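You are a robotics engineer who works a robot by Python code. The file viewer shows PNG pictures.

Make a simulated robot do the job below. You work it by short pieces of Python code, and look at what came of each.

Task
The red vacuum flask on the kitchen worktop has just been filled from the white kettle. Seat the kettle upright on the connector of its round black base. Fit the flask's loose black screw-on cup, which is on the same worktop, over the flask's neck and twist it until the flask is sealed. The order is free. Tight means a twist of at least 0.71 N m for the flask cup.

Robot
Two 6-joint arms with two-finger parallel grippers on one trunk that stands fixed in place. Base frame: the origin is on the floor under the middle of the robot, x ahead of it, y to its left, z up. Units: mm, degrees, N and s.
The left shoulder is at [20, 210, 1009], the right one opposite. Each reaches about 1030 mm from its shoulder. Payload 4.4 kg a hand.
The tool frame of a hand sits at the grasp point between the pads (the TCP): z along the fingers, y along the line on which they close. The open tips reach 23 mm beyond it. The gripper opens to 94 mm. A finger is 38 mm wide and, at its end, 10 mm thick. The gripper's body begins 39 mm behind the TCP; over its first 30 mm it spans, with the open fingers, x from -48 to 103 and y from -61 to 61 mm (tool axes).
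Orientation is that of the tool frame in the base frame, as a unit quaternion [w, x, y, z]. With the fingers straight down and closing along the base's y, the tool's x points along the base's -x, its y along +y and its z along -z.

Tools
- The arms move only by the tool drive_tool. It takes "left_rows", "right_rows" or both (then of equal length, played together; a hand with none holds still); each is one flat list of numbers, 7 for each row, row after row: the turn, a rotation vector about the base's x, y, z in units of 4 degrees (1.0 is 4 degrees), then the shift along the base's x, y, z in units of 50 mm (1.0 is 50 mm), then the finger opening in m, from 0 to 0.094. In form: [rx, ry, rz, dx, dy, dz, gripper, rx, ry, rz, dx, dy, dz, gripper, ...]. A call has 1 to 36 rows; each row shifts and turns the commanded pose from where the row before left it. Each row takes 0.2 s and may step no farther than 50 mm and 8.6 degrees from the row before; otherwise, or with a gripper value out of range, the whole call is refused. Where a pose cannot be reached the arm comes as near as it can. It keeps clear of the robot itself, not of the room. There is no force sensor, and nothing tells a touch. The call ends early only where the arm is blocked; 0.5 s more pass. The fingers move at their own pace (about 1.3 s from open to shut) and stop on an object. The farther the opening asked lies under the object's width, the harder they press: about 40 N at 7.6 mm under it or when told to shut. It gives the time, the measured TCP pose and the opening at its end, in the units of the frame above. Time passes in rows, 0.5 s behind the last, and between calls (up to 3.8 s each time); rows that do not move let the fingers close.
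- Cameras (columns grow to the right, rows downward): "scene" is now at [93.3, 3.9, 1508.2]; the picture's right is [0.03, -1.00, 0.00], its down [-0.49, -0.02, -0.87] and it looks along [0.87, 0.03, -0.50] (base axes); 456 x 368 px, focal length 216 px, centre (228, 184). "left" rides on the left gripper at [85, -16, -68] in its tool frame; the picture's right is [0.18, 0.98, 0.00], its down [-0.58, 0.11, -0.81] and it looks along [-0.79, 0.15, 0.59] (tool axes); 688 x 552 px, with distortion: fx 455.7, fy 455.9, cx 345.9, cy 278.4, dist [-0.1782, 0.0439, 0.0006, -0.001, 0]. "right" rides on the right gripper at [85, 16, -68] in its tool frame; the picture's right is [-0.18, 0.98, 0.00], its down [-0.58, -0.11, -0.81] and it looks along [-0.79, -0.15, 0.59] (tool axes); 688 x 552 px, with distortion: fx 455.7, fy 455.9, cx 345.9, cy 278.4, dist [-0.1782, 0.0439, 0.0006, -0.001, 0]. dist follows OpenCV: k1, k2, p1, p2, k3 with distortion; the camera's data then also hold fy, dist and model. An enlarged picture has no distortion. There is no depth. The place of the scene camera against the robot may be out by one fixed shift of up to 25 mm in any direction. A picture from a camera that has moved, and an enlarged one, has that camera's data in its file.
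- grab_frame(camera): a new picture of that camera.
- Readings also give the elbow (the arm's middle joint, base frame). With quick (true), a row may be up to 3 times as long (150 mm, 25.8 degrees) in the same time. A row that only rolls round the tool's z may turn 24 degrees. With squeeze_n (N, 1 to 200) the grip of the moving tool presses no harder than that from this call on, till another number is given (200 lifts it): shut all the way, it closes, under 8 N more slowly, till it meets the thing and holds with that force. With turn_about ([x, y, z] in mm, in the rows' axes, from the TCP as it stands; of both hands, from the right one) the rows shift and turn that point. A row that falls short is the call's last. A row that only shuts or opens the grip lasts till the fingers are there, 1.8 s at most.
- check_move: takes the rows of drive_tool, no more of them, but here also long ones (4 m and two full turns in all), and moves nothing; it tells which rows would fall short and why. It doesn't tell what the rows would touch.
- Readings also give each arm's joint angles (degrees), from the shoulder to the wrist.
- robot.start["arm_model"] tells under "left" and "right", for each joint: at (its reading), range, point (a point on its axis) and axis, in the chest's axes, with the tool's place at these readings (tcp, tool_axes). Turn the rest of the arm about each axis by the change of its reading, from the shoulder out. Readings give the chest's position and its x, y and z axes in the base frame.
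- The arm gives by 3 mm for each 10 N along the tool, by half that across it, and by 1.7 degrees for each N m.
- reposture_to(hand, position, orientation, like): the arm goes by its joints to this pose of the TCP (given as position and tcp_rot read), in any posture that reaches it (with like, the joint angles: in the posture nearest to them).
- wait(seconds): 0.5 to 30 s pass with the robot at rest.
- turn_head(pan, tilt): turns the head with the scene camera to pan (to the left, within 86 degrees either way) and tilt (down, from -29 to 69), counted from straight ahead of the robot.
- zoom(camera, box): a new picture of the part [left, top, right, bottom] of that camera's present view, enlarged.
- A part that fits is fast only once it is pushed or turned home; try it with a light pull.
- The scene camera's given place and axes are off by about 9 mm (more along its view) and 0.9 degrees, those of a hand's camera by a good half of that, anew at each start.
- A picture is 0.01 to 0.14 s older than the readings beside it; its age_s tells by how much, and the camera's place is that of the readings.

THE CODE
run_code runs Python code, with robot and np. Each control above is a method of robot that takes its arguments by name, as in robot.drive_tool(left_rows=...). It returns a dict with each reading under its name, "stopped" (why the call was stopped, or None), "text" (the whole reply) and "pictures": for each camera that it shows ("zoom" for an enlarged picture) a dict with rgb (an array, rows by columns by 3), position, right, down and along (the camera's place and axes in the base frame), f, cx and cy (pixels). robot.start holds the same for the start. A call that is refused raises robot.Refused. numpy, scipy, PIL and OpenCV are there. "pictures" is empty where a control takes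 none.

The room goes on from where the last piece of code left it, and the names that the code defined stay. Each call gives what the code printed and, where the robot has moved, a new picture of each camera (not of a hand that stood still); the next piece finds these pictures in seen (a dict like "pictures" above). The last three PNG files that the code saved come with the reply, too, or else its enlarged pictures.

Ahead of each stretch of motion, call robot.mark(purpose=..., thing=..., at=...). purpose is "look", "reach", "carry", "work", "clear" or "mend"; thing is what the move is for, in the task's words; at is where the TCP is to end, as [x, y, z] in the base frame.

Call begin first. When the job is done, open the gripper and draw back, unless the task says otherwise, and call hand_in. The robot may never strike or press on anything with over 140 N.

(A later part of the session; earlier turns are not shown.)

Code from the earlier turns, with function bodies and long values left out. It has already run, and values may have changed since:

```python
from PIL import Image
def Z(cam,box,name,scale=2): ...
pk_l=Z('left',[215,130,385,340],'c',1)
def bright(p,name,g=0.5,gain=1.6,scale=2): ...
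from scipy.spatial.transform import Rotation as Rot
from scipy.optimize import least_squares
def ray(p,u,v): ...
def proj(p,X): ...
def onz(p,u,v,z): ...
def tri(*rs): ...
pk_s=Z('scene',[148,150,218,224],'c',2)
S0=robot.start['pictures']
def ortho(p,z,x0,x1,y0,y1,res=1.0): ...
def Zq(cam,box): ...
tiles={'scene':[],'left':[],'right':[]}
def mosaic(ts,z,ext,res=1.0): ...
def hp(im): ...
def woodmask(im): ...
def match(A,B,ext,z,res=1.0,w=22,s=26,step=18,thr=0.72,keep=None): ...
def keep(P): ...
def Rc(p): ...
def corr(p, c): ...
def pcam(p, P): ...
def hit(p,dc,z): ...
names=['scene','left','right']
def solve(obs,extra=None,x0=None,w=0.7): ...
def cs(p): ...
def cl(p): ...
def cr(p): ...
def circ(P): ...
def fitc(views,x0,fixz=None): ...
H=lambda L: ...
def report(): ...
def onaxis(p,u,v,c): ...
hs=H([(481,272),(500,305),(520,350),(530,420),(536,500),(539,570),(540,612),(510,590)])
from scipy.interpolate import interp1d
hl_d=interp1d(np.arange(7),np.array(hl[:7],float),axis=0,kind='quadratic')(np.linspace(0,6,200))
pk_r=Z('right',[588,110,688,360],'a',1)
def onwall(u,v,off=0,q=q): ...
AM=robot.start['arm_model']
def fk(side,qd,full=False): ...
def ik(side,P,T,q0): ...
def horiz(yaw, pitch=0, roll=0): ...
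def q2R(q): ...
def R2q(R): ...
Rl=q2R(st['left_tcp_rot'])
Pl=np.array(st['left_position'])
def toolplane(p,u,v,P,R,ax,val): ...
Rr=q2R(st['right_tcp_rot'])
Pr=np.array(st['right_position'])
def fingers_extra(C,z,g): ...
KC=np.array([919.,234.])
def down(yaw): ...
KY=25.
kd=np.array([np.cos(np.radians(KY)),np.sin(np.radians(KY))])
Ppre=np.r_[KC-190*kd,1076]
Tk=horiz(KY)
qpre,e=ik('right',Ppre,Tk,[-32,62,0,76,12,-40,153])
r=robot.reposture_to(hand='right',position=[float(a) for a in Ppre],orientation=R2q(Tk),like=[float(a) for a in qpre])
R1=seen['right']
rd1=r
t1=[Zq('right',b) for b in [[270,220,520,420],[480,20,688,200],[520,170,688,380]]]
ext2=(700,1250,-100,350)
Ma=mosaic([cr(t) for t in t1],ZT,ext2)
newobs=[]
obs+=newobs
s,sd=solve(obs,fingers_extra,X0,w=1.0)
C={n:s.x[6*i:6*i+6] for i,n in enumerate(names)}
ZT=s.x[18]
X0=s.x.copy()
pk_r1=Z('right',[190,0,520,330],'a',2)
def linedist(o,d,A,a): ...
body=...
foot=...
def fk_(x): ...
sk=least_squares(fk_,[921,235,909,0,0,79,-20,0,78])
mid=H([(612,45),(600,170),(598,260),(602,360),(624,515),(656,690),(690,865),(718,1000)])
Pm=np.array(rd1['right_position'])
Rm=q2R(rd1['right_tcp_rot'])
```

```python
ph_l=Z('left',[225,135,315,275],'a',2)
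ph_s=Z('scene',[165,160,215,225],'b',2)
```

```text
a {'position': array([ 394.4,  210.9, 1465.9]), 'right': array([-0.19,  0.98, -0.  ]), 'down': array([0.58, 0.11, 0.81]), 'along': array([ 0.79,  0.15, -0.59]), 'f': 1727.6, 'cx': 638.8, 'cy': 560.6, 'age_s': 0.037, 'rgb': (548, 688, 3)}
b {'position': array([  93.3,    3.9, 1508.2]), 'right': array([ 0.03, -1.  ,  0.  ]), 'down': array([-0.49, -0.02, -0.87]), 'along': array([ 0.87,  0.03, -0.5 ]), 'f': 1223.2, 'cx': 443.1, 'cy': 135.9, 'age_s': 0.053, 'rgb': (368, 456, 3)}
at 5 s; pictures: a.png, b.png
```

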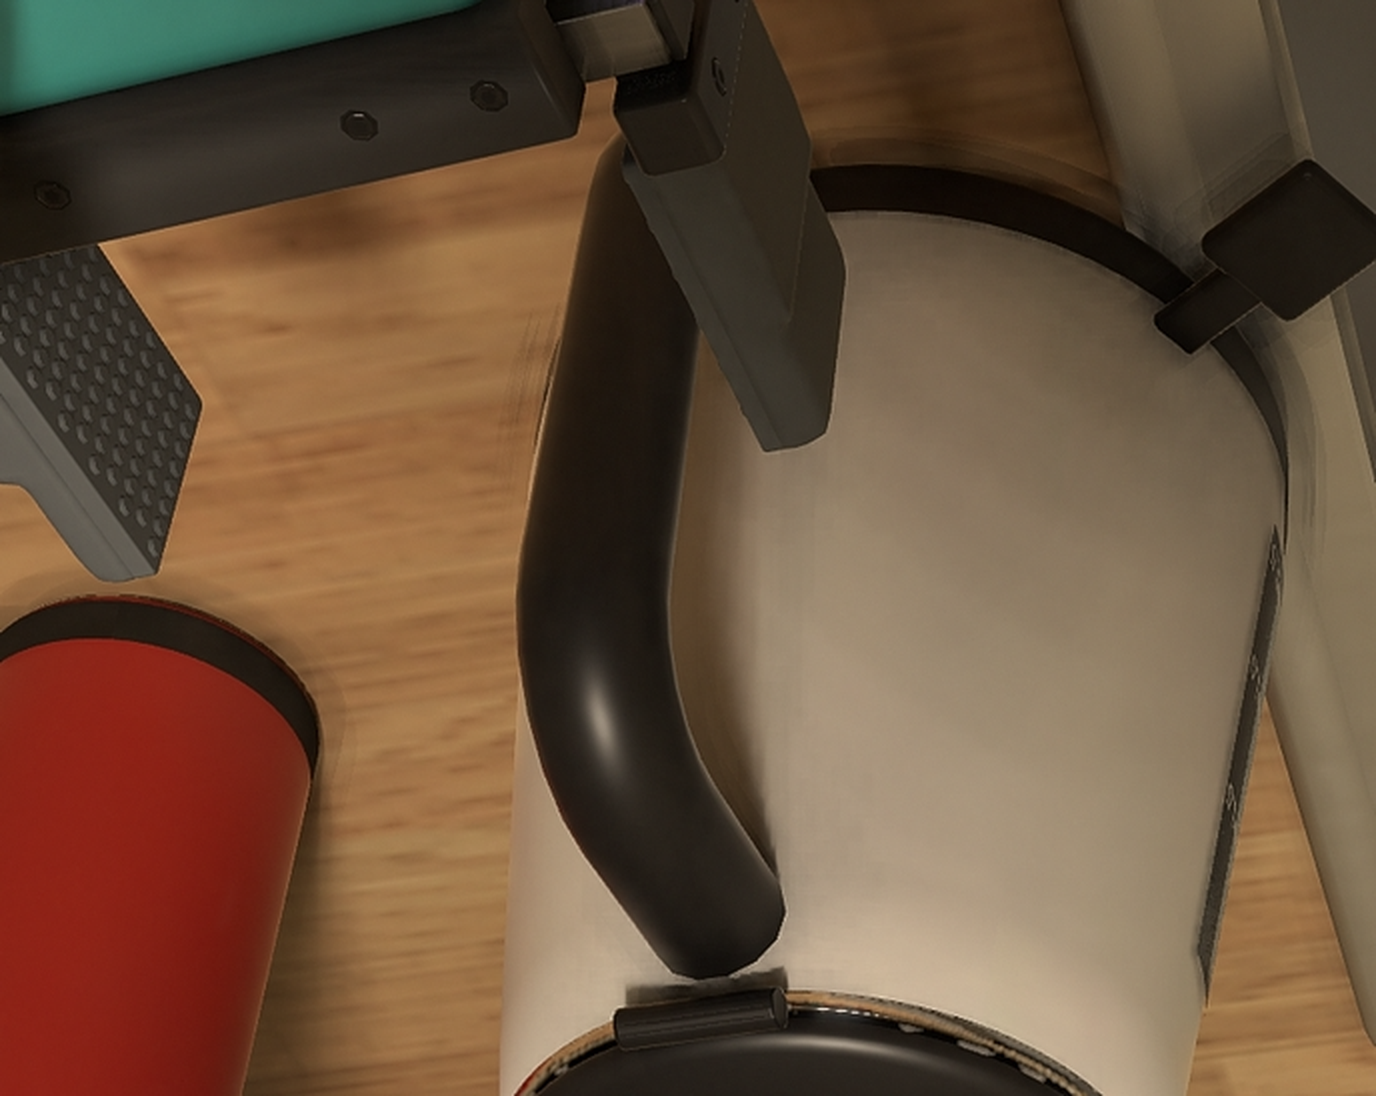

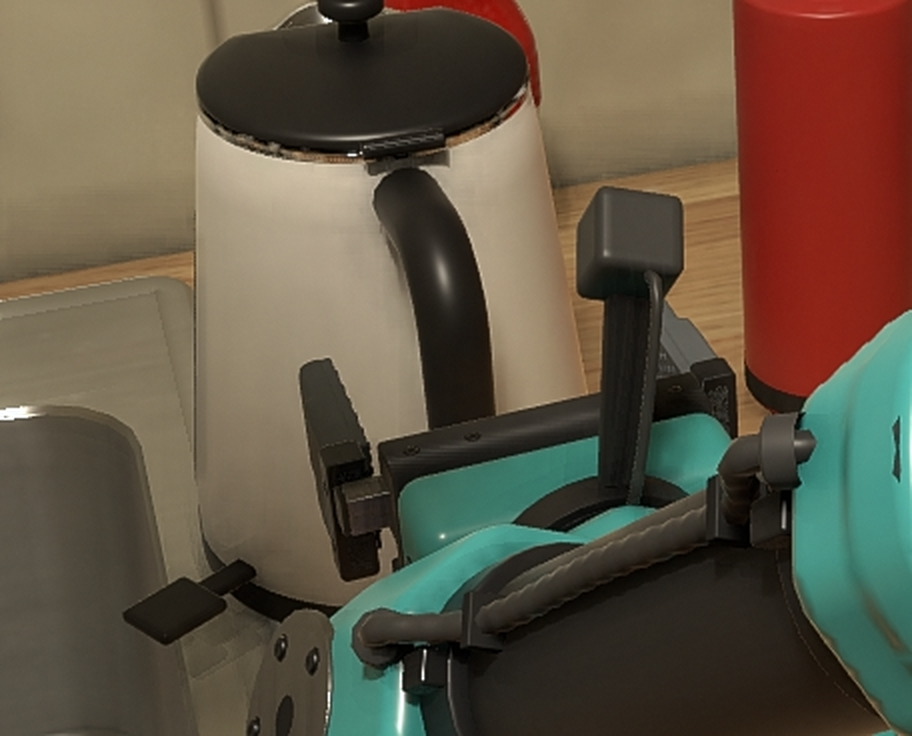

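```python
def extra2(C,z,g):
    hw,zt,yp,xs,zs,y1,y2,yr,xr=g
    a=np.array([(hw,yp,zt),(-hw,yp,zt),(hw,-yp,zt),(xs,y1,zs),(xs,-y1,zs),(xs,-y2,zs)])@Rm.T+Pm
    ra=proj(corr(ph_l,C['left']),a)-np.array(H([(158,573),(202,405),(765,451),(52,195),(360,125),(489,95)]))
    b=np.array([(xs,-y2,zs),(xs,-y1,zs),(xs,y2,zs),(hw,-yp,zt)])@Rm.T+Pm
    rb=proj(corr(ph_s,C['scene']),b)-np.array(H([(409,452),(474,437),(677,389),(329,359)]))
    return np.r_[fingers_extra(C,z,g),ra.ravel()/1.5,rb.ravel()/1.0]
print(extra2(C,ZT,X0[19:])[-20:])
s,sd=solve(obs,extra2,X0,w=1.0)
print(s.x[:18].reshape(3,6),s.x[18:],sd[18],np.median(abs(s.fun[:-79])),s.fun[-20:])
C={n:s.x[6*i:6*i+6] for i,n in enumerate(names)}; ZT=s.x[18]; X0=s.x.copy()
report()
from scipy.interpolate import CubicSpline
sil=[(cr(pk_r1),H([(527,90),(503,170),(494,260),(500,390),(530,540),(575,700),(620,870),(650,990),(700,110),(701,245),(706,370),(720,510),(737,680),(760,850),(725,1064)])),
     (cl(ph_l),H([(590,200),(558,350),(530,500),(517,600),(527,720),(560,815),(610,890),(660,960),(697,350),(682,470),(669,590),(680,700),(715,785),(765,865)])),
     (cs(ph_s),H([(385,228),(405,275),(419,340),(427,410),(445,195),(475,250),(490,330),(494,400)])),
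     (cs(pk_s),H([(502,460),(510,560),(561,460),(567,560),(538,642)])),
     (cl(pk_l),[(262,50),(236,80)]),
     (cr(pk_r),[(627,77),(655,88),(686,130),(613,105),(650,152),(686,203)])]
rays_=[ray(p,u,v) for p,pts in sil for u,v in pts]
O_=np.array([a for a,b in rays_]);D_=np.array([b for a,b in rays_])
def hcurve(x):
    # tool frame: polar description about (x=-40, z=125)
    ang=np.radians([0,20,35,50,70,90,110,125,140]); rad=x[:9]
    cp=np.stack([-40+rad*np.cos(ang),125-rad*np.sin(ang)],1)
    c=CubicSpline(np.arange(9),cp)(np.linspace(0,8,300))
    y=x[9]+x[10]*c[:,0]+x[11]*(c[:,1]-80)
    return np.stack([c[:,0],y,c[:,1]],1)
def fh(x):
    c=hcurve(x)@Rm.T+Pm
    d=np.linalg.norm(np.cross(c[None]-O_[:,None],D_[:,None]),axis=2).min(1)
    return np.r_[d-x[12],0.02*np.diff(x[:9],2)]
sh=least_squares(fh,[52,56,62,66,65,62,66,76,90,0,0,0,11.5]); print(sh.x,np.round(sh.fun,1))
print(hcurve(sh.x)[::15])
```

```text
[-0.53 -1.21 -0.21 -0.76 -1.89 -0.18  1.47 -0.18 -0.14  0.7  -0.53  1.22  0.42 -1.4  -1.9  -0.79 -3.52  0.39  0.35 -0.86]
[[ -0.55   0.24   0.13 -14.77  -0.65  30.8 ]
 [  0.16   0.03   0.13   3.51   2.6    8.91]
 [ -0.09  -0.02  -0.53   4.77  -4.81  -8.  ]] [909.01  18.09  22.34  47.56  25.61 -48.12  21.45  39.13  47.35  24.09] 0.4283688404914519 0.27188372549411877 [-0.36 -0.59 -0.06 -0.36 -0.55  0.05  1.22 -0.42  0.42  0.17  0.54  0.54  0.26 -0.58 -1.69 -0.09 -2.38  0.8  -0.03 -0.57]
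ZT 909.008580663271
base top (array([1054.7, -156.6,   90.1,  929.7]), array([-1. , -0.5,  0.2, -0.2, -1.6, -0.5,  1.5,  2.4,  1.8,  0.1, -0.6,  0.5, -0.1,  0.1, -0.7, -0.7,  0. , -0.3, -0.9, -1.3,  0.6,  2.6,  1.6,  0.2, -1.2,
       -1.9,  0. ]))
base foot (array([1055.5, -156.8,   90.6,  909. ]), array([-0.6,  0. ,  0.9, -0.3, -0.3, -0.3,  0.9,  0.3, -0.8, -0.8,  0.9, -0. , -0. ,  0. ]))
base floor (array([1050.6, -156.1,   78.7,  925.4]), array([-0.6, -1.3, -0.1,  0.2, -1.3, -0.9,  1.5,  0.5, -0.4, -1.2,  0.8,  1.2,  2.4,  0. , -0.8,  0. ]))
cup foot (array([738.2, -57.2,  37.7, 909. ]), array([-0.7, -0.6, -0.3,  0.2,  0.1, -0.1,  0.1, -0.2, -0. , -0.1, -0.3,  0.9,  0.2, -0.1,  0. ,  0.2,  0.5,  0.1,  0. ]))
cup top (array([738. , -57.2,  33.8, 969.8]), array([-0. , -0.1,  1. , -0.1, -0.3,  0.6, -0. , -0.2, -0.1,  0.2, -0.4,  0.1, -0.4, -0.2, -0.1,  0. ]))
flask foot (array([1029.7,   67.5,   37.7,  909. ]), array([ 0. , -0.8, -0.2, -0.2, -0.8,  0.9, -0.2,  0.6,  0.4,  0.2,  0. ]))
kettle foot (array([920.9, 234.7,  78.7, 909. ]), array([ 2.1, -0.6, -1.4, -1. ,  0.6,  0.2, -0.9,  1.7,  0.6, -0.7,  0.5, -1.1,  0. ]))
knob (array([ 927.2,  235. , 1133.3]), [1.0, 1.0])
lever (array([822. , 317.3, 934.3]), [0.4, 0.4]) (array([806.9, 297.5, 934. ]), [0.2, 0.2])
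hinge (array([ 867.3,  192.1, 1108.8]), [0.1, 0.1]) (array([ 858.3,  218.3, 1107.4]), [0.4, 0.4])
bottle (array([1096.1,  239. , 1109.2]), [0.0, 0.0])
cord (array([ 954.1, -175.9,  921.3]), [0.8, 0.8]) (array([ 965. , -148.2,  930.3]), [0.3, 0.3])
[52.5  57.26 67.19 70.7  67.44 63.14 69.03 79.36 92.72  0.24  0.03  0.01 11.18] [ 0.1  0.5  0.3  0.5 -0.3 -1.3 -1.5 -0.8  0.6  0.9  0.5  0.5  0.   0.1 -0.2  0.1  0.  -0.6  0.3  0.6  0.3  0.3  0.2  0.   0.5  0.9  1.1  1.2  0.5  0.1  0.9
  0.3 -0.2  0.6  1.   0.7  0.1 -0.8 -0.5  0.6  0.1  1.3 -0.4 -0.1 -1.2  0.  -1.1 -2.  -2.3 -2.5  0.1 -0.1 -0.1 -0.   0.2  0.1  0.1]
[[  12.5     0.96  125.  ]
 [  12.28    0.9   117.25]
 [  13.19    0.86  109.32]
 [  14.45    0.85  101.4 ]
 [  15.32    0.81   93.68]
 [  15.02    0.75   86.34]
 [  12.86    0.63   79.57]
 [   8.44    0.45   73.47]
 [   1.45    0.19   68.15]
 [  -7.56   -0.12   63.98]
 [ -17.25   -0.44   61.58]
 [ -26.59   -0.73   61.2 ]
 [ -35.75   -1.01   61.72]
 [ -45.13   -1.3    61.76]
 [ -54.72   -1.6    61.01]
 [ -64.07   -1.9    60.09]
 [ -72.9    -2.18   59.57]
 [ -81.6    -2.45   59.69]
 [ -90.65   -2.72   60.62]
 [-100.56   -3.02   62.55]]
at 5 s; pictures: none, as the robot has not moved
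```

```python
from scipy.spatial.transform import Slerp
from scipy.interpolate import PchipInterpolator
cmd={'right':[Ppre.copy(),Tk.copy(),0.094],'left':[Pl.copy(),Rl.copy(),0.094]}
def ease(n):
    t=np.arange(1,n+1)/n; return 0.5-0.5*np.cos(np.pi*t)
def path(side,keys,n,prof=None):
    # keys: list of (P,R); smooth curve through them from the commanded pose
    P0,R0,_=cmd[side]; Ps=np.array([P0]+[k[0] for k in keys],float); Rs=[R0]+[k[1] for k in keys]
    d=[max(np.linalg.norm(Ps[i+1]-Ps[i]),4*np.degrees(Rot.from_matrix(Rs[i+1]@Rs[i].T).magnitude()),1e-3) for i in range(len(keys))]
    u=np.r_[0,np.cumsum(d)]/sum(d); t=ease(n) if prof is None else prof
    t=np.clip(t,0,1)
    Pp=PchipInterpolator(u,Ps,axis=0)(t); Rp=Slerp(u,Rot.from_matrix(np.array(Rs)))(t).as_matrix()
    return list(zip(Pp,Rp))
def rows_of(side,poses,grips=None):
    P,R,g=cmd[side]; out=[]
    for i,(Pn,Rn) in enumerate(poses):
        gi=g if grips is None else (grips if np.isscalar(grips) else grips[i])
        out+=list(np.degrees(Rot.from_matrix(Rn@R.T).as_rotvec())/4)+list((Pn-P)/50)+[gi]; P,R=Pn,Rn
    return [float(a) for a in out]
def show(r,sides=('left','right')):
    print('t',r['time'],'stopped',r['stopped'])
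    for sd_ in sides:
        P=np.array(r[sd_+'_position']);R=q2R(r[sd_+'_tcp_rot'])
        print(sd_,P,'dP',P-cmd[sd_][0],'dR',np.degrees(Rot.from_matrix(R@cmd[sd_][1].T).as_rotvec()),'open',r[sd_+'_opening'],r[sd_+'_joint angles'])
def go(right=None,left=None,gr=None,gl=None,check=False,**kw):
    a={}
    if right is not None: a['right_rows']=rows_of('right',right,gr)
    if left is not None: a['left_rows']=rows_of('left',left,gl)
    if check:
        print(robot.check_move(**a)['text']); return
    r=robot.drive_tool(**a,**kw)
    for sd_,ps_,key in (('right',right,'right_rows'),('left',left,'left_rows')):
        if ps_ is not None: cmd[sd_]=[np.array(ps_[-1][0]),np.array(ps_[-1][1]),a[key][-1]]
    show(r,[x for x,y in (('left',left),('right',right)) if y is not None]); 
    if r['stopped']: print(r['text'])
    return r
def hold(side,n=1): return [(cmd[side][0].copy(),cmd[side][1].copy())]*n
def pose(r,side): return np.array(r[side+'_position']),q2R(r[side+'_tcp_rot'])
cmd['right'][0]=Pm.copy(); cmd['right'][1]=Rm.copy()
Pg=Pm+Rm@np.array([-0.5,0.4,86.0])
robot.mark(purpose='reach',thing='white kettle',at=[float(a) for a in Pg])
ps_=path('right',[(Pg,Tk)],6)
r=go(right=ps_,gr=[.07,.06,.05,.05,.05,.05])
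```

```text
t 6.4 stopped None
right [ 825.7  190.  1074.7] dP [-0.07  0.14 -1.26] dR [-0.21  0.2  -0.01] open 50.5 [-32.4, 61.8, 0.0, 70.6, 15.3, -34.9, 150.3]
at 6 s; pictures: scene, right
```

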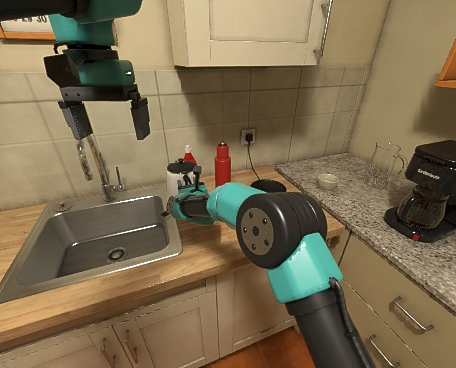

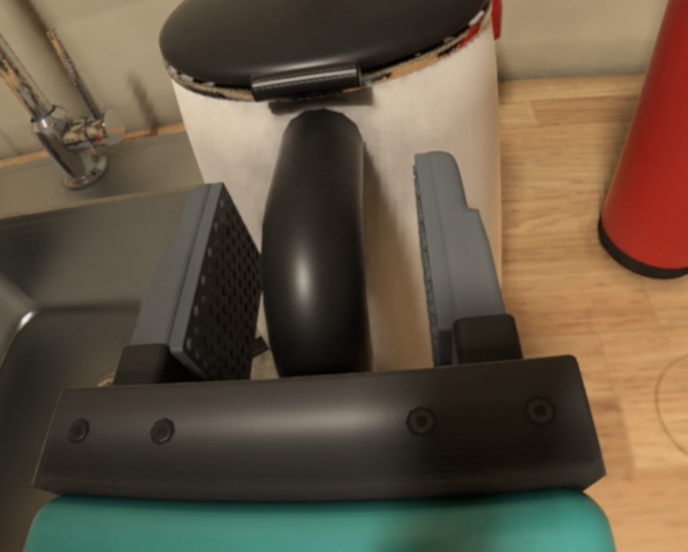

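```python
R2=seen['right']; rd2=r
r=go(right=hold('right'),gr=0.0); rd3=r; R3=r['pictures']['right']
Image.fromarray(R3['rgb']).save('a.png')
assert 15<r['right_opening']<27
Pup=cmd['right'][0]+np.array([-8,-4,48])
robot.mark(purpose='carry',thing='white kettle',at=[float(a) for a in Pup])
r=go(right=path('right',[(Pup,Tk)],7)); rd4=r
```

```text
t 7.2 stopped None
right [ 825.9  189.5 1074.7] dP [ 0.13 -0.36 -1.26] dR [ 0.06  0.1  -0.25] open 23.9 [-32.4, 61.8, 0.0, 70.6, 15.6, -34.9, 150.3]
Traceback (most recent call last):
  File "code22", line 3, in <module>
    r=go(right=hold('right'),gr=0.0); rd3=r; R3=r['pictures']['right']
                                                ~~~~~~~~~~~~~^^^^^^^^^
KeyError: 'right'
at 7 s; pictures: scene, right
```

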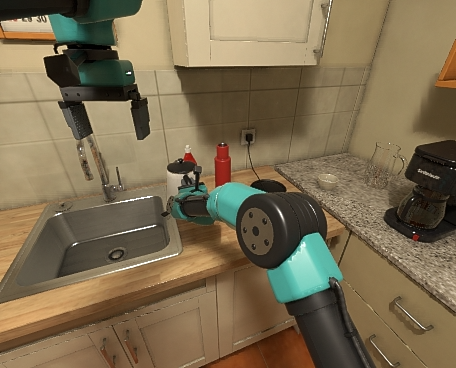

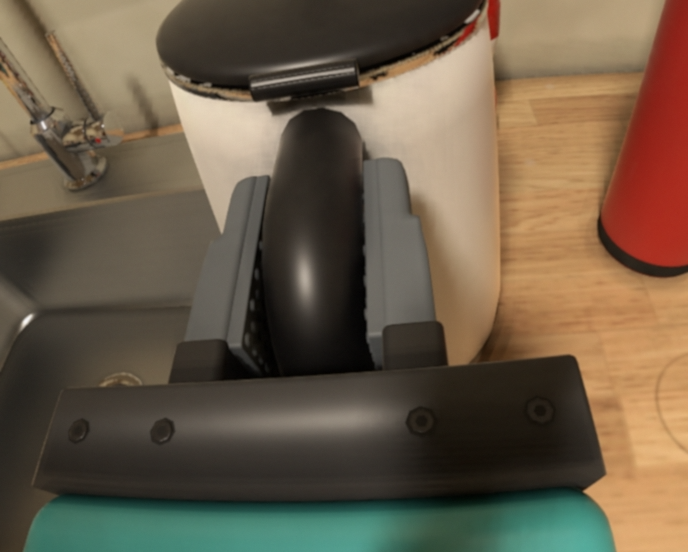

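```python
R3=seen['right']
Pup=cmd['right'][0]+np.array([-8,-4,48])
robot.mark(purpose='carry',thing='white kettle',at=[float(a) for a in Pup])
r=go(right=path('right',[(Pup,Tk)],7)); rd4=r
pk_l2=Z('left',[215,130,385,360],'a',2)
```

```text
t 9.2 stopped None
right [ 817.2  185.4 1123.3] dP [-0.57 -0.46 -0.66] dR [-0.3   0.6   0.16] open 23.9 [-33.4, 57.6, 0.0, 70.7, 19.5, -30.6, 146.3]
a {'position': array([ 394.7,  211. , 1465.8]), 'right': array([-0.19,  0.98, -0.  ]), 'down': array([0.58, 0.11, 0.81]), 'along': array([ 0.79,  0.15, -0.59]), 'f': 1054.0, 'cx': 454.3, 'cy': 355.3, 'age_s': 0.038, 'rgb': (548, 688, 3)}
at 9 s; pictures: scene, right, a.png
```

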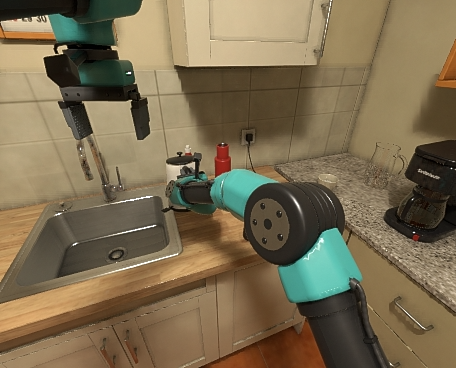

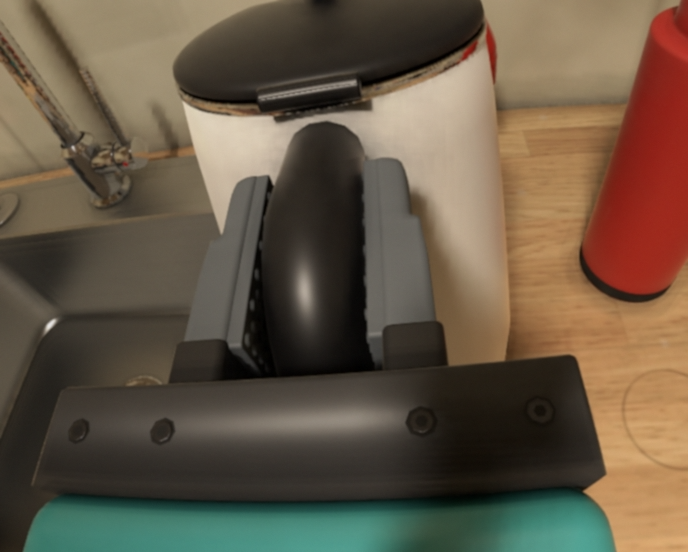

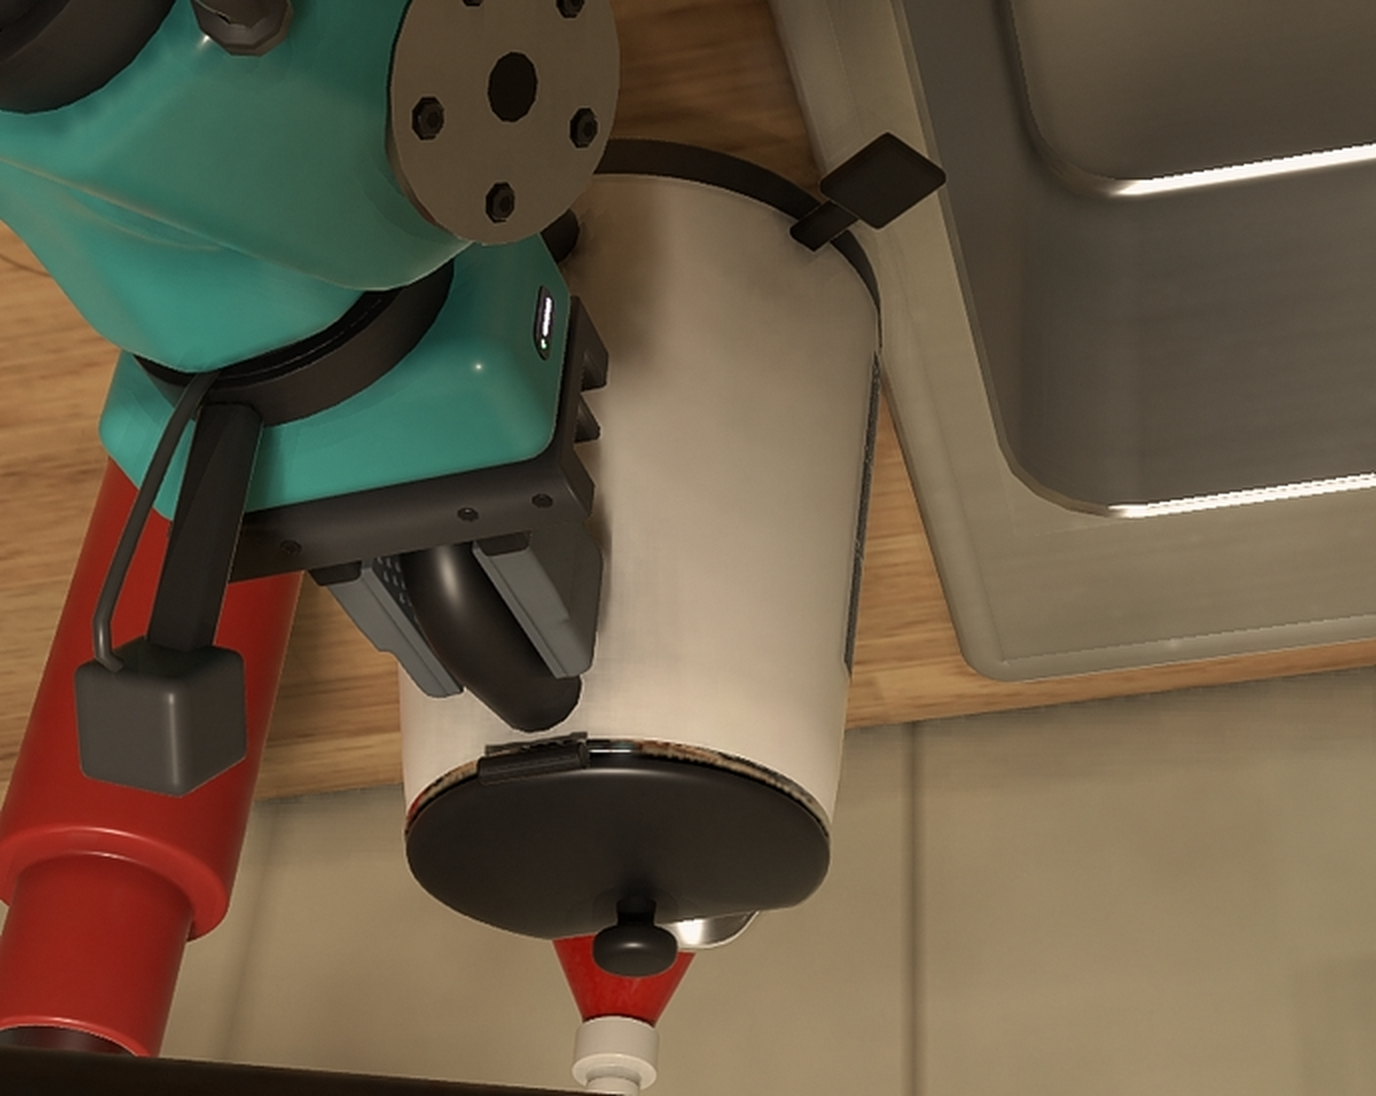

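```python
R4=seen['right']
pk_s2=Z('scene',[150,142,220,222],'a',3)
pk_r2=Z('right',[150,0,540,370],'b',2)
```

```text
a {'position': array([  93.6,    4. , 1508.1]), 'right': array([ 0.03, -1.  ,  0.  ]), 'down': array([-0.5 , -0.02, -0.87]), 'along': array([ 0.87,  0.03, -0.5 ]), 'f': 993.8, 'cx': 425.8, 'cy': 193.2, 'age_s': 0.022, 'rgb': (368, 456, 3)}
b {'position': array([ 764.2,  141.6, 1209.5]), 'right': array([ 0.42, -0.89, -0.18]), 'down': array([-0.78, -0.25, -0.57]), 'along': array([ 0.46,  0.38, -0.8 ]), 'f': 614.5, 'cx': 344.5, 'cy': 419.0, 'age_s': 0.047, 'rgb': (548, 688, 3)}
at 9 s; pictures: a.png, b.png
```

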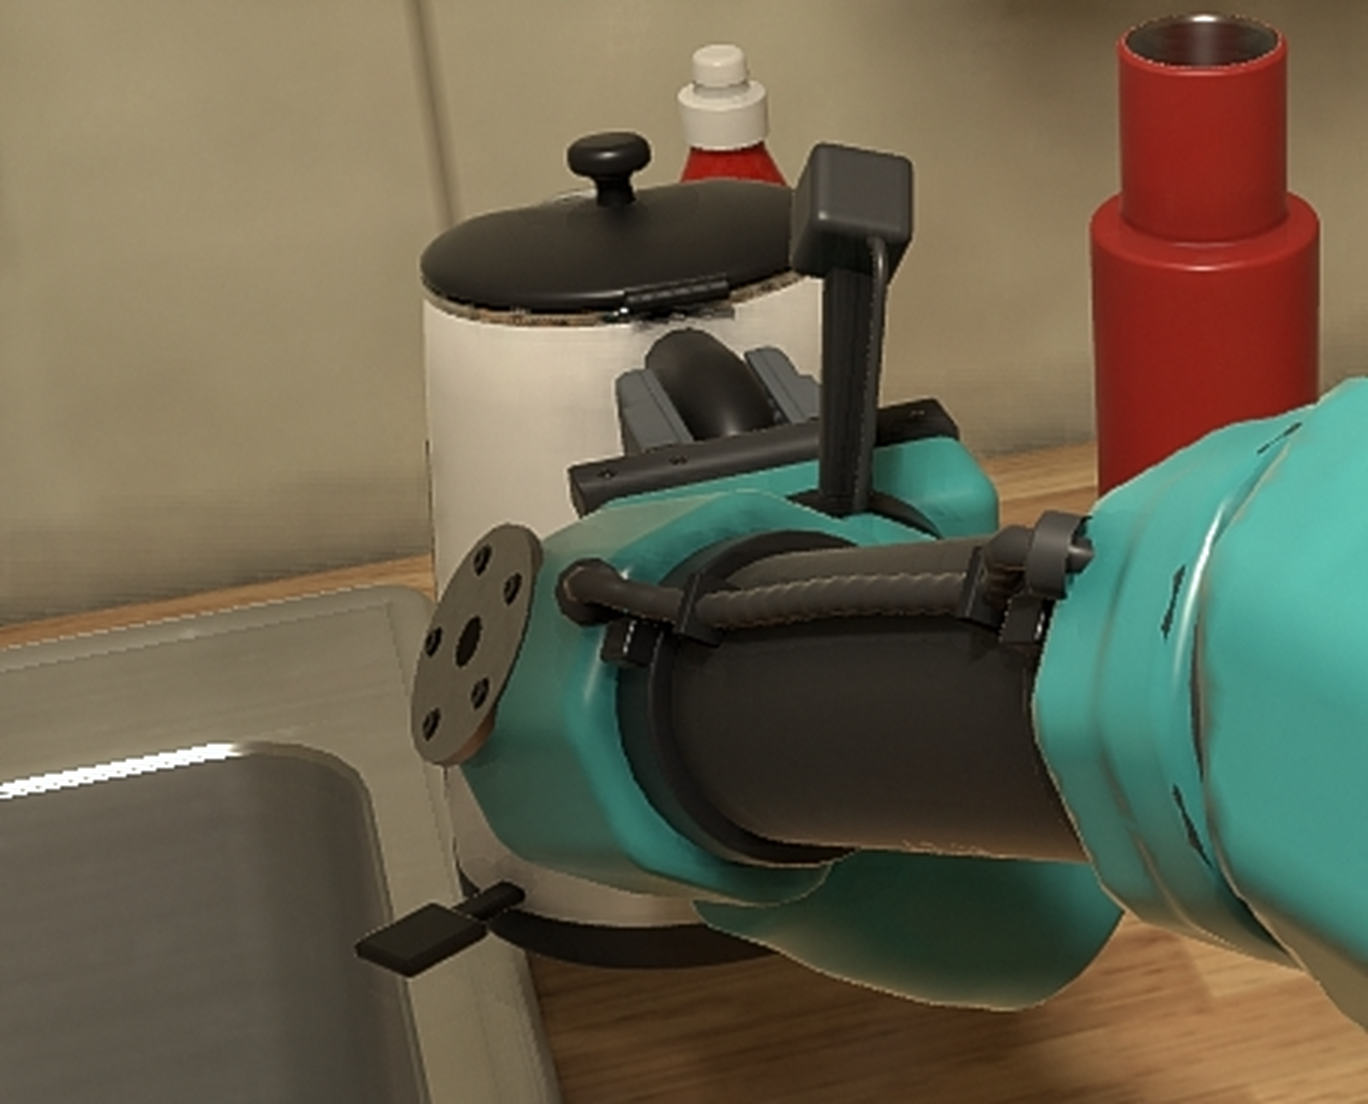

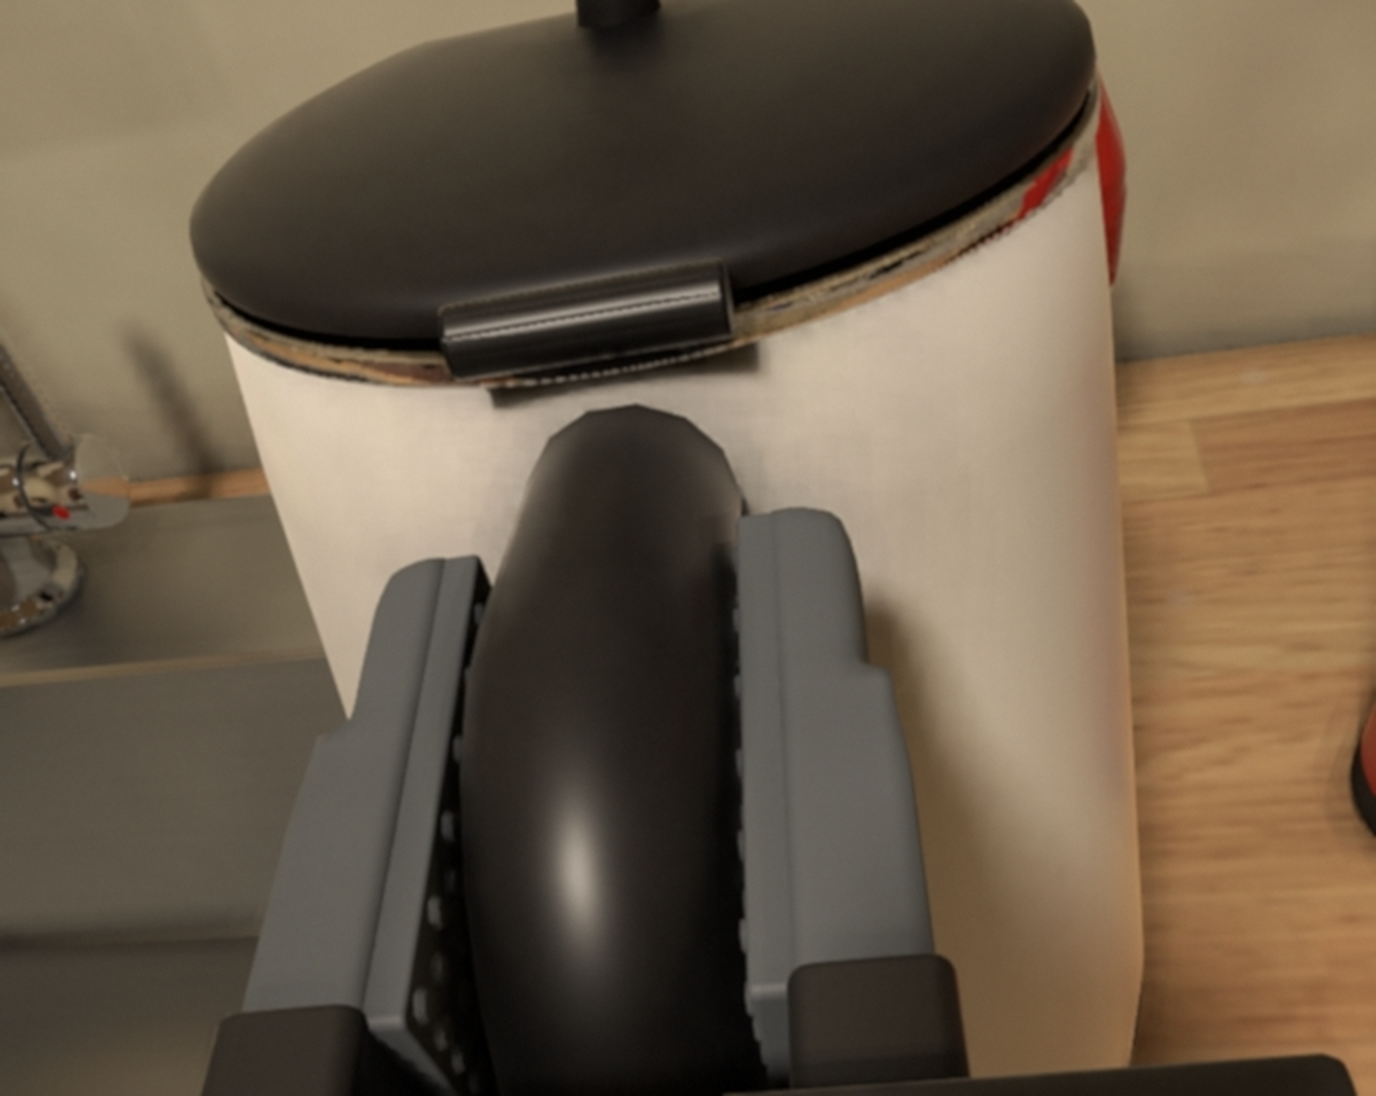

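```python
H3=lambda L:[(u/3-.33,v/3-.33) for u,v in L]
def kA():
  return dict(body=[(cr(pk_r1),H([(245,5),(280,160),(318,320),(358,480),(408,680),(1032,20),(1040,200),(1050,400),(1060,620)])),
      (cs(ph_s),H([(196,150),(195,300),(196,450),(537,115),(560,260),(582,385)])),(cs(pk_s),H([(300,560),(640,440),(651,520)])),
      (cl(ph_l),H([(500,1050),(506,900),(520,730),(1202,1030),(1284,540)])),(cr(pk_r),[(488,225),(550,312),(612,398)])],
    band=[(cr(pk_r1),H([(500,873),(560,908),(625,930),(800,925),(880,903),(960,858),(1020,795)])),(cl(ph_l),H([(840,211),(940,215),(1040,240),(1130,280),(1250,390)])),
          (cs(pk_s),H([(350,616),(400,629),(455,633),(580,611),(630,572)]))],
    foot=[(cr(pk_r1),H([(540,925),(620,957),(810,962),(900,930),(980,873)])),(cl(ph_l),H([(830,167),(900,165),(1000,180),(1100,218),(1180,270)])),(cs(pk_s),H([(350,637),(400,654),(455,660),(580,634),(630,598)]))],
    top=[(cs(ph_s),H([(200,122),(240,148),(310,163),(480,137),(520,105)])),(cl(ph_l),H([(520,1085),(570,1040),(850,992),(950,1012),(1050,1055)])),(cr(R2),[(175,83),(210,96),(250,101),(400,77),(450,55),(485,28)])],
    pts=dict(knob=[(cl(pk_l),(319,470)),(cs(pk_s),H([(433,98)])[0])],
             hl=[(cl(ph_l),H([(781,1008)])[0]),(cs(ph_s),H([(364,152)])[0]),(cr(R2),(252,90))],
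             hr=[(cl(ph_l),H([(617,1029)])[0]),(cs(ph_s),H([(443,138)])[0]),(cr(R2),(359,76))],
             l1=[(cl(pk_l),(504,94)),(cs(ph_s),H([(123,613)])[0]),(cr(pk_r1),H([(255,870)])[0])],
             l2=[(cl(ph_l),H([(1309,160)])[0]),(cs(ph_s),H([(165,644)])[0]),(cr(pk_r1),H([(292,937)])[0])]))
def kB():
  return dict(body=[(cr(pk_r2),H([(232,350),(270,490),(310,610),(345,705),(1103,230),(1117,450),(1133,700),(1143,920)])),
      (cs(pk_s2),H3([(424,330),(428,430),(434,570),(453,830)])),(cl(pk_l2),H([(405,780),(400,690),(836,790),(850,700),(879,345)]))],
    band=[(cl(pk_l2),H([(610,173),(680,179),(740,193),(790,214),(860,280)])),(cs(pk_s2),H3([(530,912),(600,924),(690,923)]))],
    foot=[(cl(pk_l2),H([(615,138),(680,143),(750,163),(810,195)])),(cs(pk_s2),H3([(520,945),(580,962),(650,967),(720,963),(765,957)]))],
    top=[(cr(pk_r2),H([(235,342),(310,373),(420,387),(800,328),(900,290),(1000,235),(1070,180)])),(cl(pk_l2),H([(415,800),(460,765),(660,740),(740,757),(800,790)])),(cs(pk_s2),H3([(428,300),(480,320),(560,328),(780,292)]))],
    pts=dict(knob=[(cl(pk_l2),H([(635,948)])[0]),(cs(pk_s2),H3([(608,153)])[0])],
             hl=[(cl(pk_l2),H([(587,755)])[0]),(cs(pk_s2),H3([(625,300)])[0]),(cr(pk_r2),H([(446,345)])[0])],
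             hr=[(cl(pk_l2),H([(480,769)])[0]),(cs(pk_s2),H3([(728,287)])[0]),(cr(pk_r2),H([(729,300)])[0])],
             l1=[(cl(pk_l2),H([(945,177)])[0]),(cs(pk_s2),H3([(355,947)])[0])],
             l2=[(cl(pk_l2),H([(888,133)])[0]),(cs(pk_s2),H3([(408,977)])[0])]))
PN=['knob','hl','hr','l1','l2']
def kres(K,ps6,g):
    A=ps6[:3];R=Rot.from_rotvec(np.radians(ps6[3:])).as_matrix();a=R[:,2];r=[]
    for p,pts in K.get('body',[]):
        for u,v in pts:
            d,t=linedist(*ray(p,u,v),A,a); r.append(d-(g[0]+g[1]*t/200+g[2]*(t/200)**2))
    for key,(h,rad) in dict(foot=(0,g[3]),band=(g[4],g[5]),top=(g[6],g[7])).items():
        for p,pts in K.get(key,[]):
            for u,v in pts:
                o,d=ray(p,u,v);B=A+h*a;P=o+d*((B-o)@a)/(d@a); e=P-B; n=np.linalg.norm(e)
                tg=np.cross(a,e/n); nn=np.cross(tg,d); nn/=np.linalg.norm(nn)
                r.append((n-rad)*abs(nn@e/n))
    for i,k in enumerate(PN):
        X=A+R@g[8+3*i:11+3*i]
        for p,(u,v) in K.get('pts',{}).get(k,[]):
            o,d=ray(p,u,v); r+=list(np.cross(X-o,d))
    return np.array(r)
KA,KB=kA(),kB()
def fAB(x): 
    g=x[12:]; return np.r_[kres(KA,x[:6],g),kres(KB,x[6:12],g),(g[12]+g[15])*3,(g[13]-g[16])*3,(g[11]-g[14])*3]
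g0=[80,-16,-5,78,10,79,190,60, 5,0,224, -60,13,198, -60,-13,198, -60,110,25, -80,100,25]
sk=least_squares(fAB,np.r_[920,234,909,0,0,25,905,228,950,0,0,25,g0],loss='soft_l1',f_scale=.7)
print(sk.x[:12].reshape(2,6),sk.x[12:],np.abs(sk.fun).mean(),np.abs(sk.fun).max())
KG=sk.x[12:].copy()
P4,T4=pose(rd4,'right')
for i in (0,1):
    R=Rot.from_rotvec(np.radians(sk.x[6*i+3:6*i+6])).as_matrix(); print('axis',R[:,2]*57.3,'in tool',T4.T@R[:,2]*57.3,'yaw',np.degrees(np.arctan2(R[1,0],R[0,0])))
RK=Rot.from_rotvec(np.radians(sk.x[9:12])).as_matrix(); kin=(T4.T@(sk.x[6:9]-P4),T4.T@RK); print('foot in tool',kin[0])
```

```text
[[914.85 234.66 912.29   1.36   0.94  24.66]
 [884.71 216.28 948.4   -1.95   8.77  25.01]] [ 80.11 -17.32  -4.39  77.64  14.45  78.66 189.74  59.69   9.61   0.84 220.49 -62.45  14.27 196.31 -62.49 -14.27 196.25 -52.17 114.81  20.4  -71.35 103.02
  17.35] 0.3870948101511863 2.5833029701234764
axis [ 1.2  -1.12 57.28] in tool [57.28  1.54 -0.06] yaw 24.668508446096414
axis [ 8.04  3.76 56.61] in tool [56.71  0.03  8.22] yaw 25.063830555275068
foot in tool [-174.02    0.71   76.27]
at 9 s; pictures: none, as the robot has not moved
```

```python
BC=np.array([1053.5,-156.5])
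sagR=T4@cmd['right'][1].T; sag_tool=cmd['right'][1].T@T4; sagP=P4-cmd['right'][0]
def tcp_for_kettle(F,yaw,kin=kin):
    RKw=Rot.from_euler('z',yaw,degrees=True).as_matrix(); T=RKw@kin[1].T
    return np.array(F)-T@kin[0]-sagP, T@sag_tool.T
keys=[tcp_for_kettle(F,y) for F,y in [((872,140,966),22),((866,50,972),17),((900,-55,972),12),((985,-135,968),8),((BC[0],BC[1],958),6)]]
ps_=path('right',keys,20)
q=np.array(rd4['right_joint angles'])
for P,T in ps_[::3]+[ps_[-1]]:
    q,e=ik('right',P,T,q); F=P+T@kin[0]; print(P.round(),q.round(),round(e,1),F.round(),round(np.hypot(*(F[:2]-[1030,67.5]))-80-38))
go(right=ps_,check=True)
robot.mark(purpose='carry',thing='white kettle',at=[float(a) for a in ps_[-1][0]])
r=go(right=ps_); rd5=r
```

```text
[ 816.  183. 1124.] [-33.  58.   0.  71.  18. -32. 147.] 0.0 [886. 215. 950.] 88
[ 795.  147. 1126.] [-32.  54.   0.  81.  13. -42. 152.] 0.0 [877. 182. 958.] 74
[ 774.   70. 1131.] [-28.  48.   0.  93.   8. -53. 156.] 0.0 [870. 104. 971.] 46
[ 782.  -33. 1134.] [-22.  43.   0.  98.   6. -55. 157.] 0.0 [882.  -9. 974.] 49
[ 840. -119. 1133.] [-14.  45.   0.  90.   2. -50. 158.] 0.0 [ 941. -102.  973.] 73
[ 911. -157. 1127.] [-10.  52.   0.  74.   1. -42. 159.] 0.0 [1012. -145.  967.] 95
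[ 951. -166. 1120.] [ -9.  57.   0.  63.   1. -36. 159.] 0.0 [1053. -156.  960.] 106
[ 954. -166. 1120.] [ -9.  57.   0.  62.   1. -36. 159.] 0.0 [1056. -156.  960.] 107
every row is in reach
t 14.3 stopped None
right [ 953.3 -165.1 1120.7] dP [-0.81  0.82  0.77] dR [0.24 0.16 0.18] open 23.9 [-9.3, 57.2, 0.0, 62.2, 1.1, -35.6, 159.2]
at 14 s; pictures: scene, right
```

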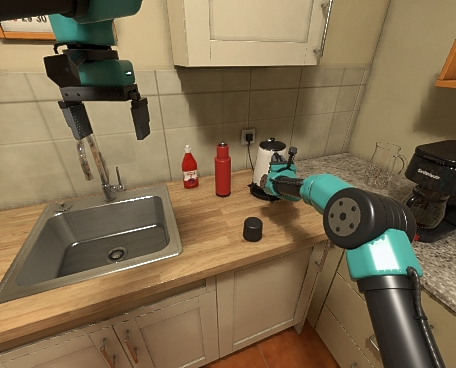

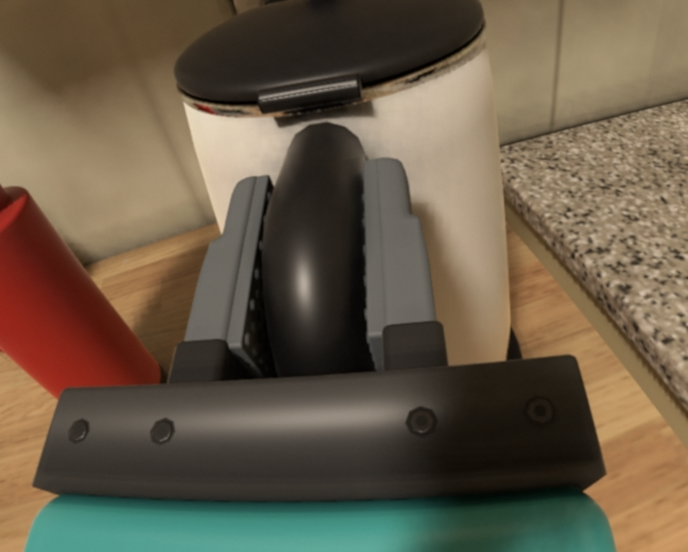

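```python
R5=seen['right']
pk_s3=Z('scene',[236,130,306,210],'a',3)
def caps(side,q):
    P,T,pts=fk(side,q,True); m=AM[side]
    # forearm end = wrist centre less the offset along joint 5's axis
    R=np.eye(3)
    for i in [0,1,3,4]:
        ax=np.array(m['axis'][i]); R=R@Rot.from_rotvec(ax/np.linalg.norm(ax)*np.radians(q[i]-m['at'][i])).as_matrix()
    a4=R@np.array(m['axis'][4]); fe=pts[4]+a4*((pts[5]-pts[4])@a4)
    cam=P+T@np.array([85,16 if side=='right' else -16,-72])
    return [(pts[1],pts[3],70,'upper'),(pts[3],pts[4],70,'elbow'),(pts[4],fe,52,'fore'),(fe,pts[5],58,'wrist'),(pts[5],P-T[:,2]*90,50,'hand'),
            (P+T@[0,-35,-62],P+T@[0,35,-62],35,'body'),(cam,cam+1e-3,25,'cam'),(P+T@[0,55,-35],P+T@[0,52,8],20,'f1'),(P+T@[0,-55,-35],P+T@[0,-52,8],20,'f2')]
def segd(a,b,c,d):
    t=np.linspace(0,1,15)[:,None]; A=a+(b-a)*t; u=d-c
    s=np.clip((A-c)@u/(u@u),0,1)[:,None]; return np.linalg.norm(A-c-s*u,axis=1).min()
def clear(A,B): return min((round(segd(a,b,c,d)-r1-r2),n1,n2) for a,b,r1,n1 in A for c,d,r2,n2 in B)
qcup=ik('right',np.array([738,-57,952]),down(180),AM['right']['at'])[0]
qhov=ik('right',np.array([690,-70,1200]),down(180),AM['right']['at'])[0]
qr_now=np.array(rd5['right_joint angles'])
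def camat(side,P,T):
    p0=S0[side];P0,T0=(Pl,Rl) if side=='left' else (Pr,Rr); D=T@T0.T
    q=dict(p0); q['position']=P+D@(p0['position']-P0)
    for k in('right','down','along'): q[k]=D@p0[k]
    return corr(q,C[side])
for P,yaw,pit in [((800,190,1060),-20,0),((830,170,1020),-22,0),((850,150,1010),-20,0),((850,150,1010),-20,-5),((880,120,1000),-16,0)]:
    T=horiz(yaw,pit);P=np.array(P,float);q,e=ik('left',P,T,[-13,60,0,70,0,-35,150])
    c=camat('left',P,T)
    print(P,q.round(),round(e,1),'now',clear(caps('left',q),caps('right',qr_now)),'cup',clear(caps('left',q),caps('right',qcup)),'hov',clear(caps('left',q),caps('right',qhov)))
    print('   base',proj(c,np.array([[1053,-156,930],[990,-92,930],[1030,68,909],[1030,68,1000]])).round().tolist())
qfl=ik('left',np.array([1024,69,1000]),horiz(-12),[-12,79,0,30,0,-16,160])[0]
print(qfl,clear(caps('left',qfl),caps('right',qcup)),clear(caps('left',qfl),caps('right',qhov)))
```

```text
a {'position': array([  93.6,    3.8, 1508.1]), 'right': array([ 0.03, -1.  , -0.  ]), 'down': array([-0.5 , -0.02, -0.87]), 'along': array([ 0.87,  0.03, -0.5 ]), 'f': 993.8, 'cx': 30.2, 'cy': 248.4, 'age_s': 0.023, 'rgb': (368, 456, 3)}
[ 800.  190. 1060.] [ -4.  41.   0. 103. -19. -49. 172.] 0.9 now (187, 'f1', 'wrist') cup (91, 'f1', 'wrist') hov (171, 'wrist', 'f1')
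   base [[541.0, 99.0], [530.0, 138.0], [350.0, 136.0], [375.0, 35.0]]
[ 830.  170. 1020.] [ -4.  48.   0.  97. -21. -49. 172.] 4.0 now (184, 'f1', 'wrist') cup (86, 'wrist', 'wrist') hov (174, 'wrist', 'f1')
   base [[551.0, 75.0], [543.0, 116.0], [339.0, 117.0], [366.0, -8.0]]
[ 850.  150. 1010.] [ -6.  51.   0.  92. -18. -48. 171.] 0.0 now (175, 'f1', 'wrist') cup (67, 'wrist', 'wrist') hov (160, 'fore', 'f1')
   base [[567.0, 84.0], [558.0, 129.0], [335.0, 125.0], [364.0, -10.0]]
[ 850.  150. 1010.] [ -5.  52.   0.  93. -19. -54. 172.] 0.0 now (175, 'f1', 'wrist') cup (77, 'wrist', 'wrist') hov (168, 'fore', 'f1')
   base [[556.0, 113.0], [549.0, 154.0], [331.0, 154.0], [357.0, 21.0]]
[ 880.  120. 1000.] [ -9.  56.   0.  84.  -9. -45. 166.] 0.0 now (141, 'wrist', 'wrist') cup (35, 'wrist', 'wrist') hov (126, 'fore', 'f1')
   base [[594.0, 108.0], [581.0, 160.0], [326.0, 147.0], [356.0, -5.0]]
[-11.36  80.89   0.    27.33   0.29 -14.14 160.08] (-4, 'fore', 'wrist') (95, 'fore', 'f1')
at 14 s; pictures: a.png
```

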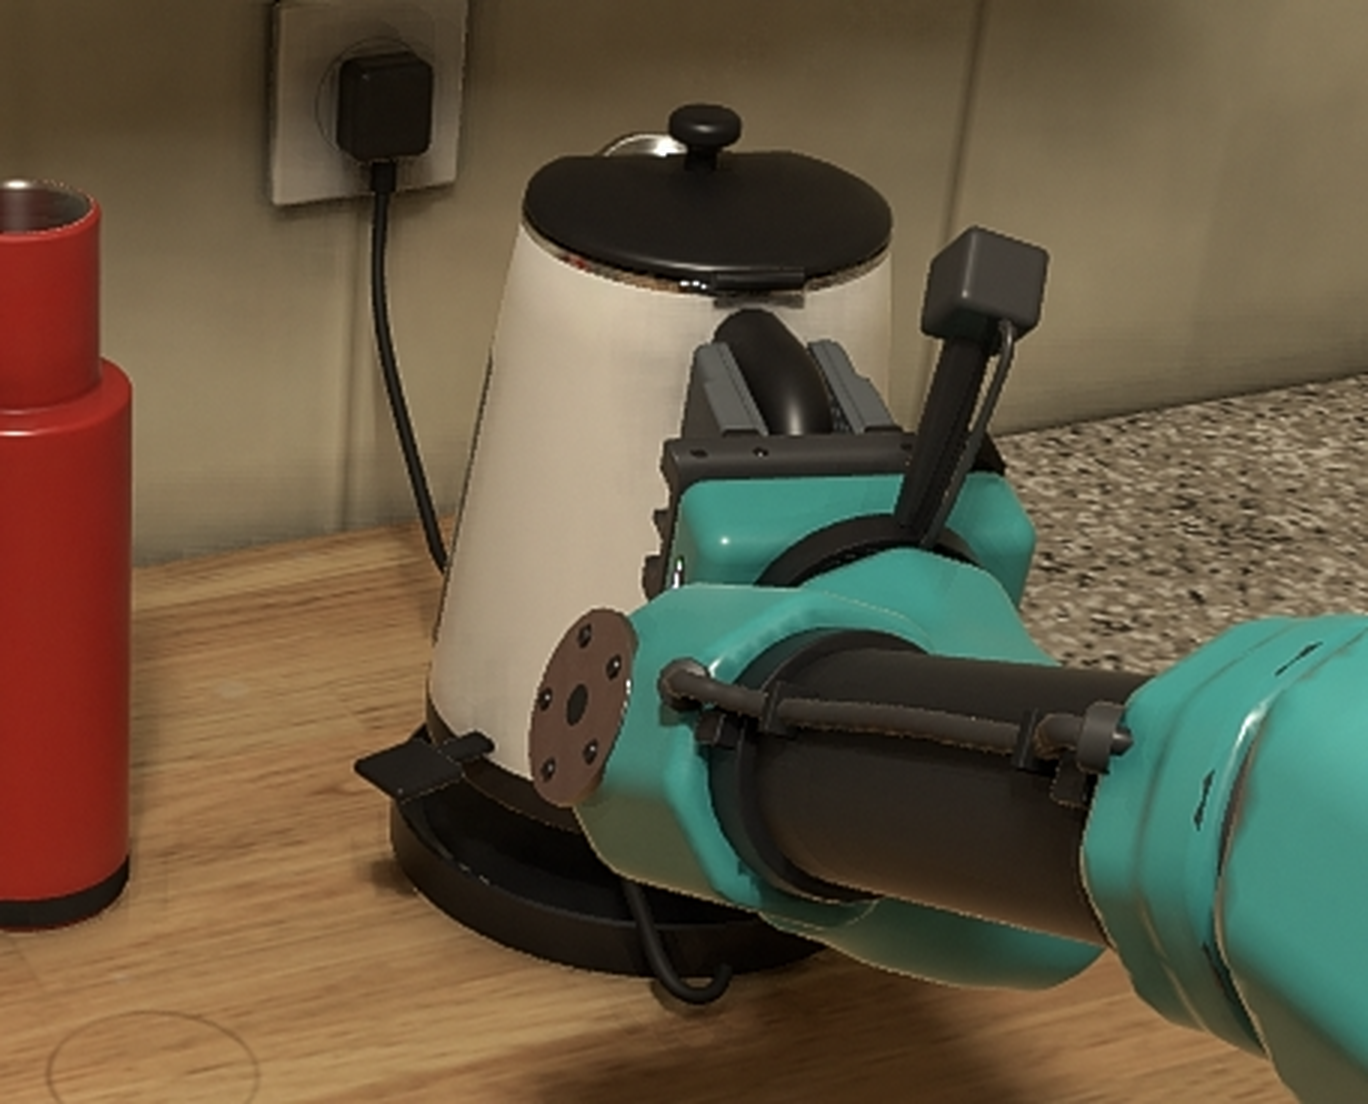

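```python
PL1=np.array([845.,145,1015]);TL1=horiz(-17)
ql,e=ik('left',PL1,TL1,[-6,51,0,92,-15,-48,168]); print(ql,e)
q0=np.array(rd5['left_joint angles'])
for t in np.linspace(0,1,7):
    qq=q0+(ql-q0)*t; print(fk('left',qq)[0].round(),clear(caps('left',qq),caps('right',qr_now)))
robot.mark(purpose='reach',thing='red vacuum flask',at=[float(a) for a in PL1])
r=robot.reposture_to(hand='left',position=[float(a) for a in PL1],orientation=R2q(TL1),like=[float(a) for a in ql])
cmd['left']=[PL1.copy(),TL1.copy(),0.094]; show(r); rd6=r
pk_l3=Z('left',[440,0,688,200],'a',2)
```

```text
[ -7.32  50.45   0.    92.99 -11.63 -48.21 167.7 ] 2.431769656598472e-13
[ 480.  227. 1398.] (279, 'upper', 'upper')
[ 586.  180. 1328.] (259, 'f2', 'elbow')
[ 678.  144. 1259.] (207, 'f2', 'wrist')
[ 753.  121. 1193.] (162, 'cam', 'fore')
[ 807.  114. 1130.] (134, 'f1', 'wrist')
[ 839.  123. 1071.] (139, 'f1', 'wrist')
[ 845.  145. 1015.] (167, 'f1', 'wrist')
t 19.1 stopped None
left [ 845.1  144.  1015.4] dP [ 0.1 -1.   0.4] dR [0.01 0.08 0.25] open 94.2 [-7.4, 50.5, 0.0, 92.9, -11.5, -48.0, 167.7]
right [ 953.3 -165.1 1120.6] dP [-0.81  0.82  0.67] dR [0.23 0.24 0.18] open 23.9 [-9.3, 57.3, 0.0, 62.2, 1.1, -35.6, 159.2]
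a {'position': array([ 783.9,  178.8, 1100.3]), 'right': array([-0.29, -0.94,  0.18]), 'down': array([-0.8 ,  0.13, -0.58]), 'along': array([ 0.52, -0.31, -0.79]), 'f': 985.6, 'cx': -202.0, 'cy': 719.7, 'age_s': 0.028, 'rgb': (548, 688, 3)}
at 19 s; pictures: scene, left, a.png
```

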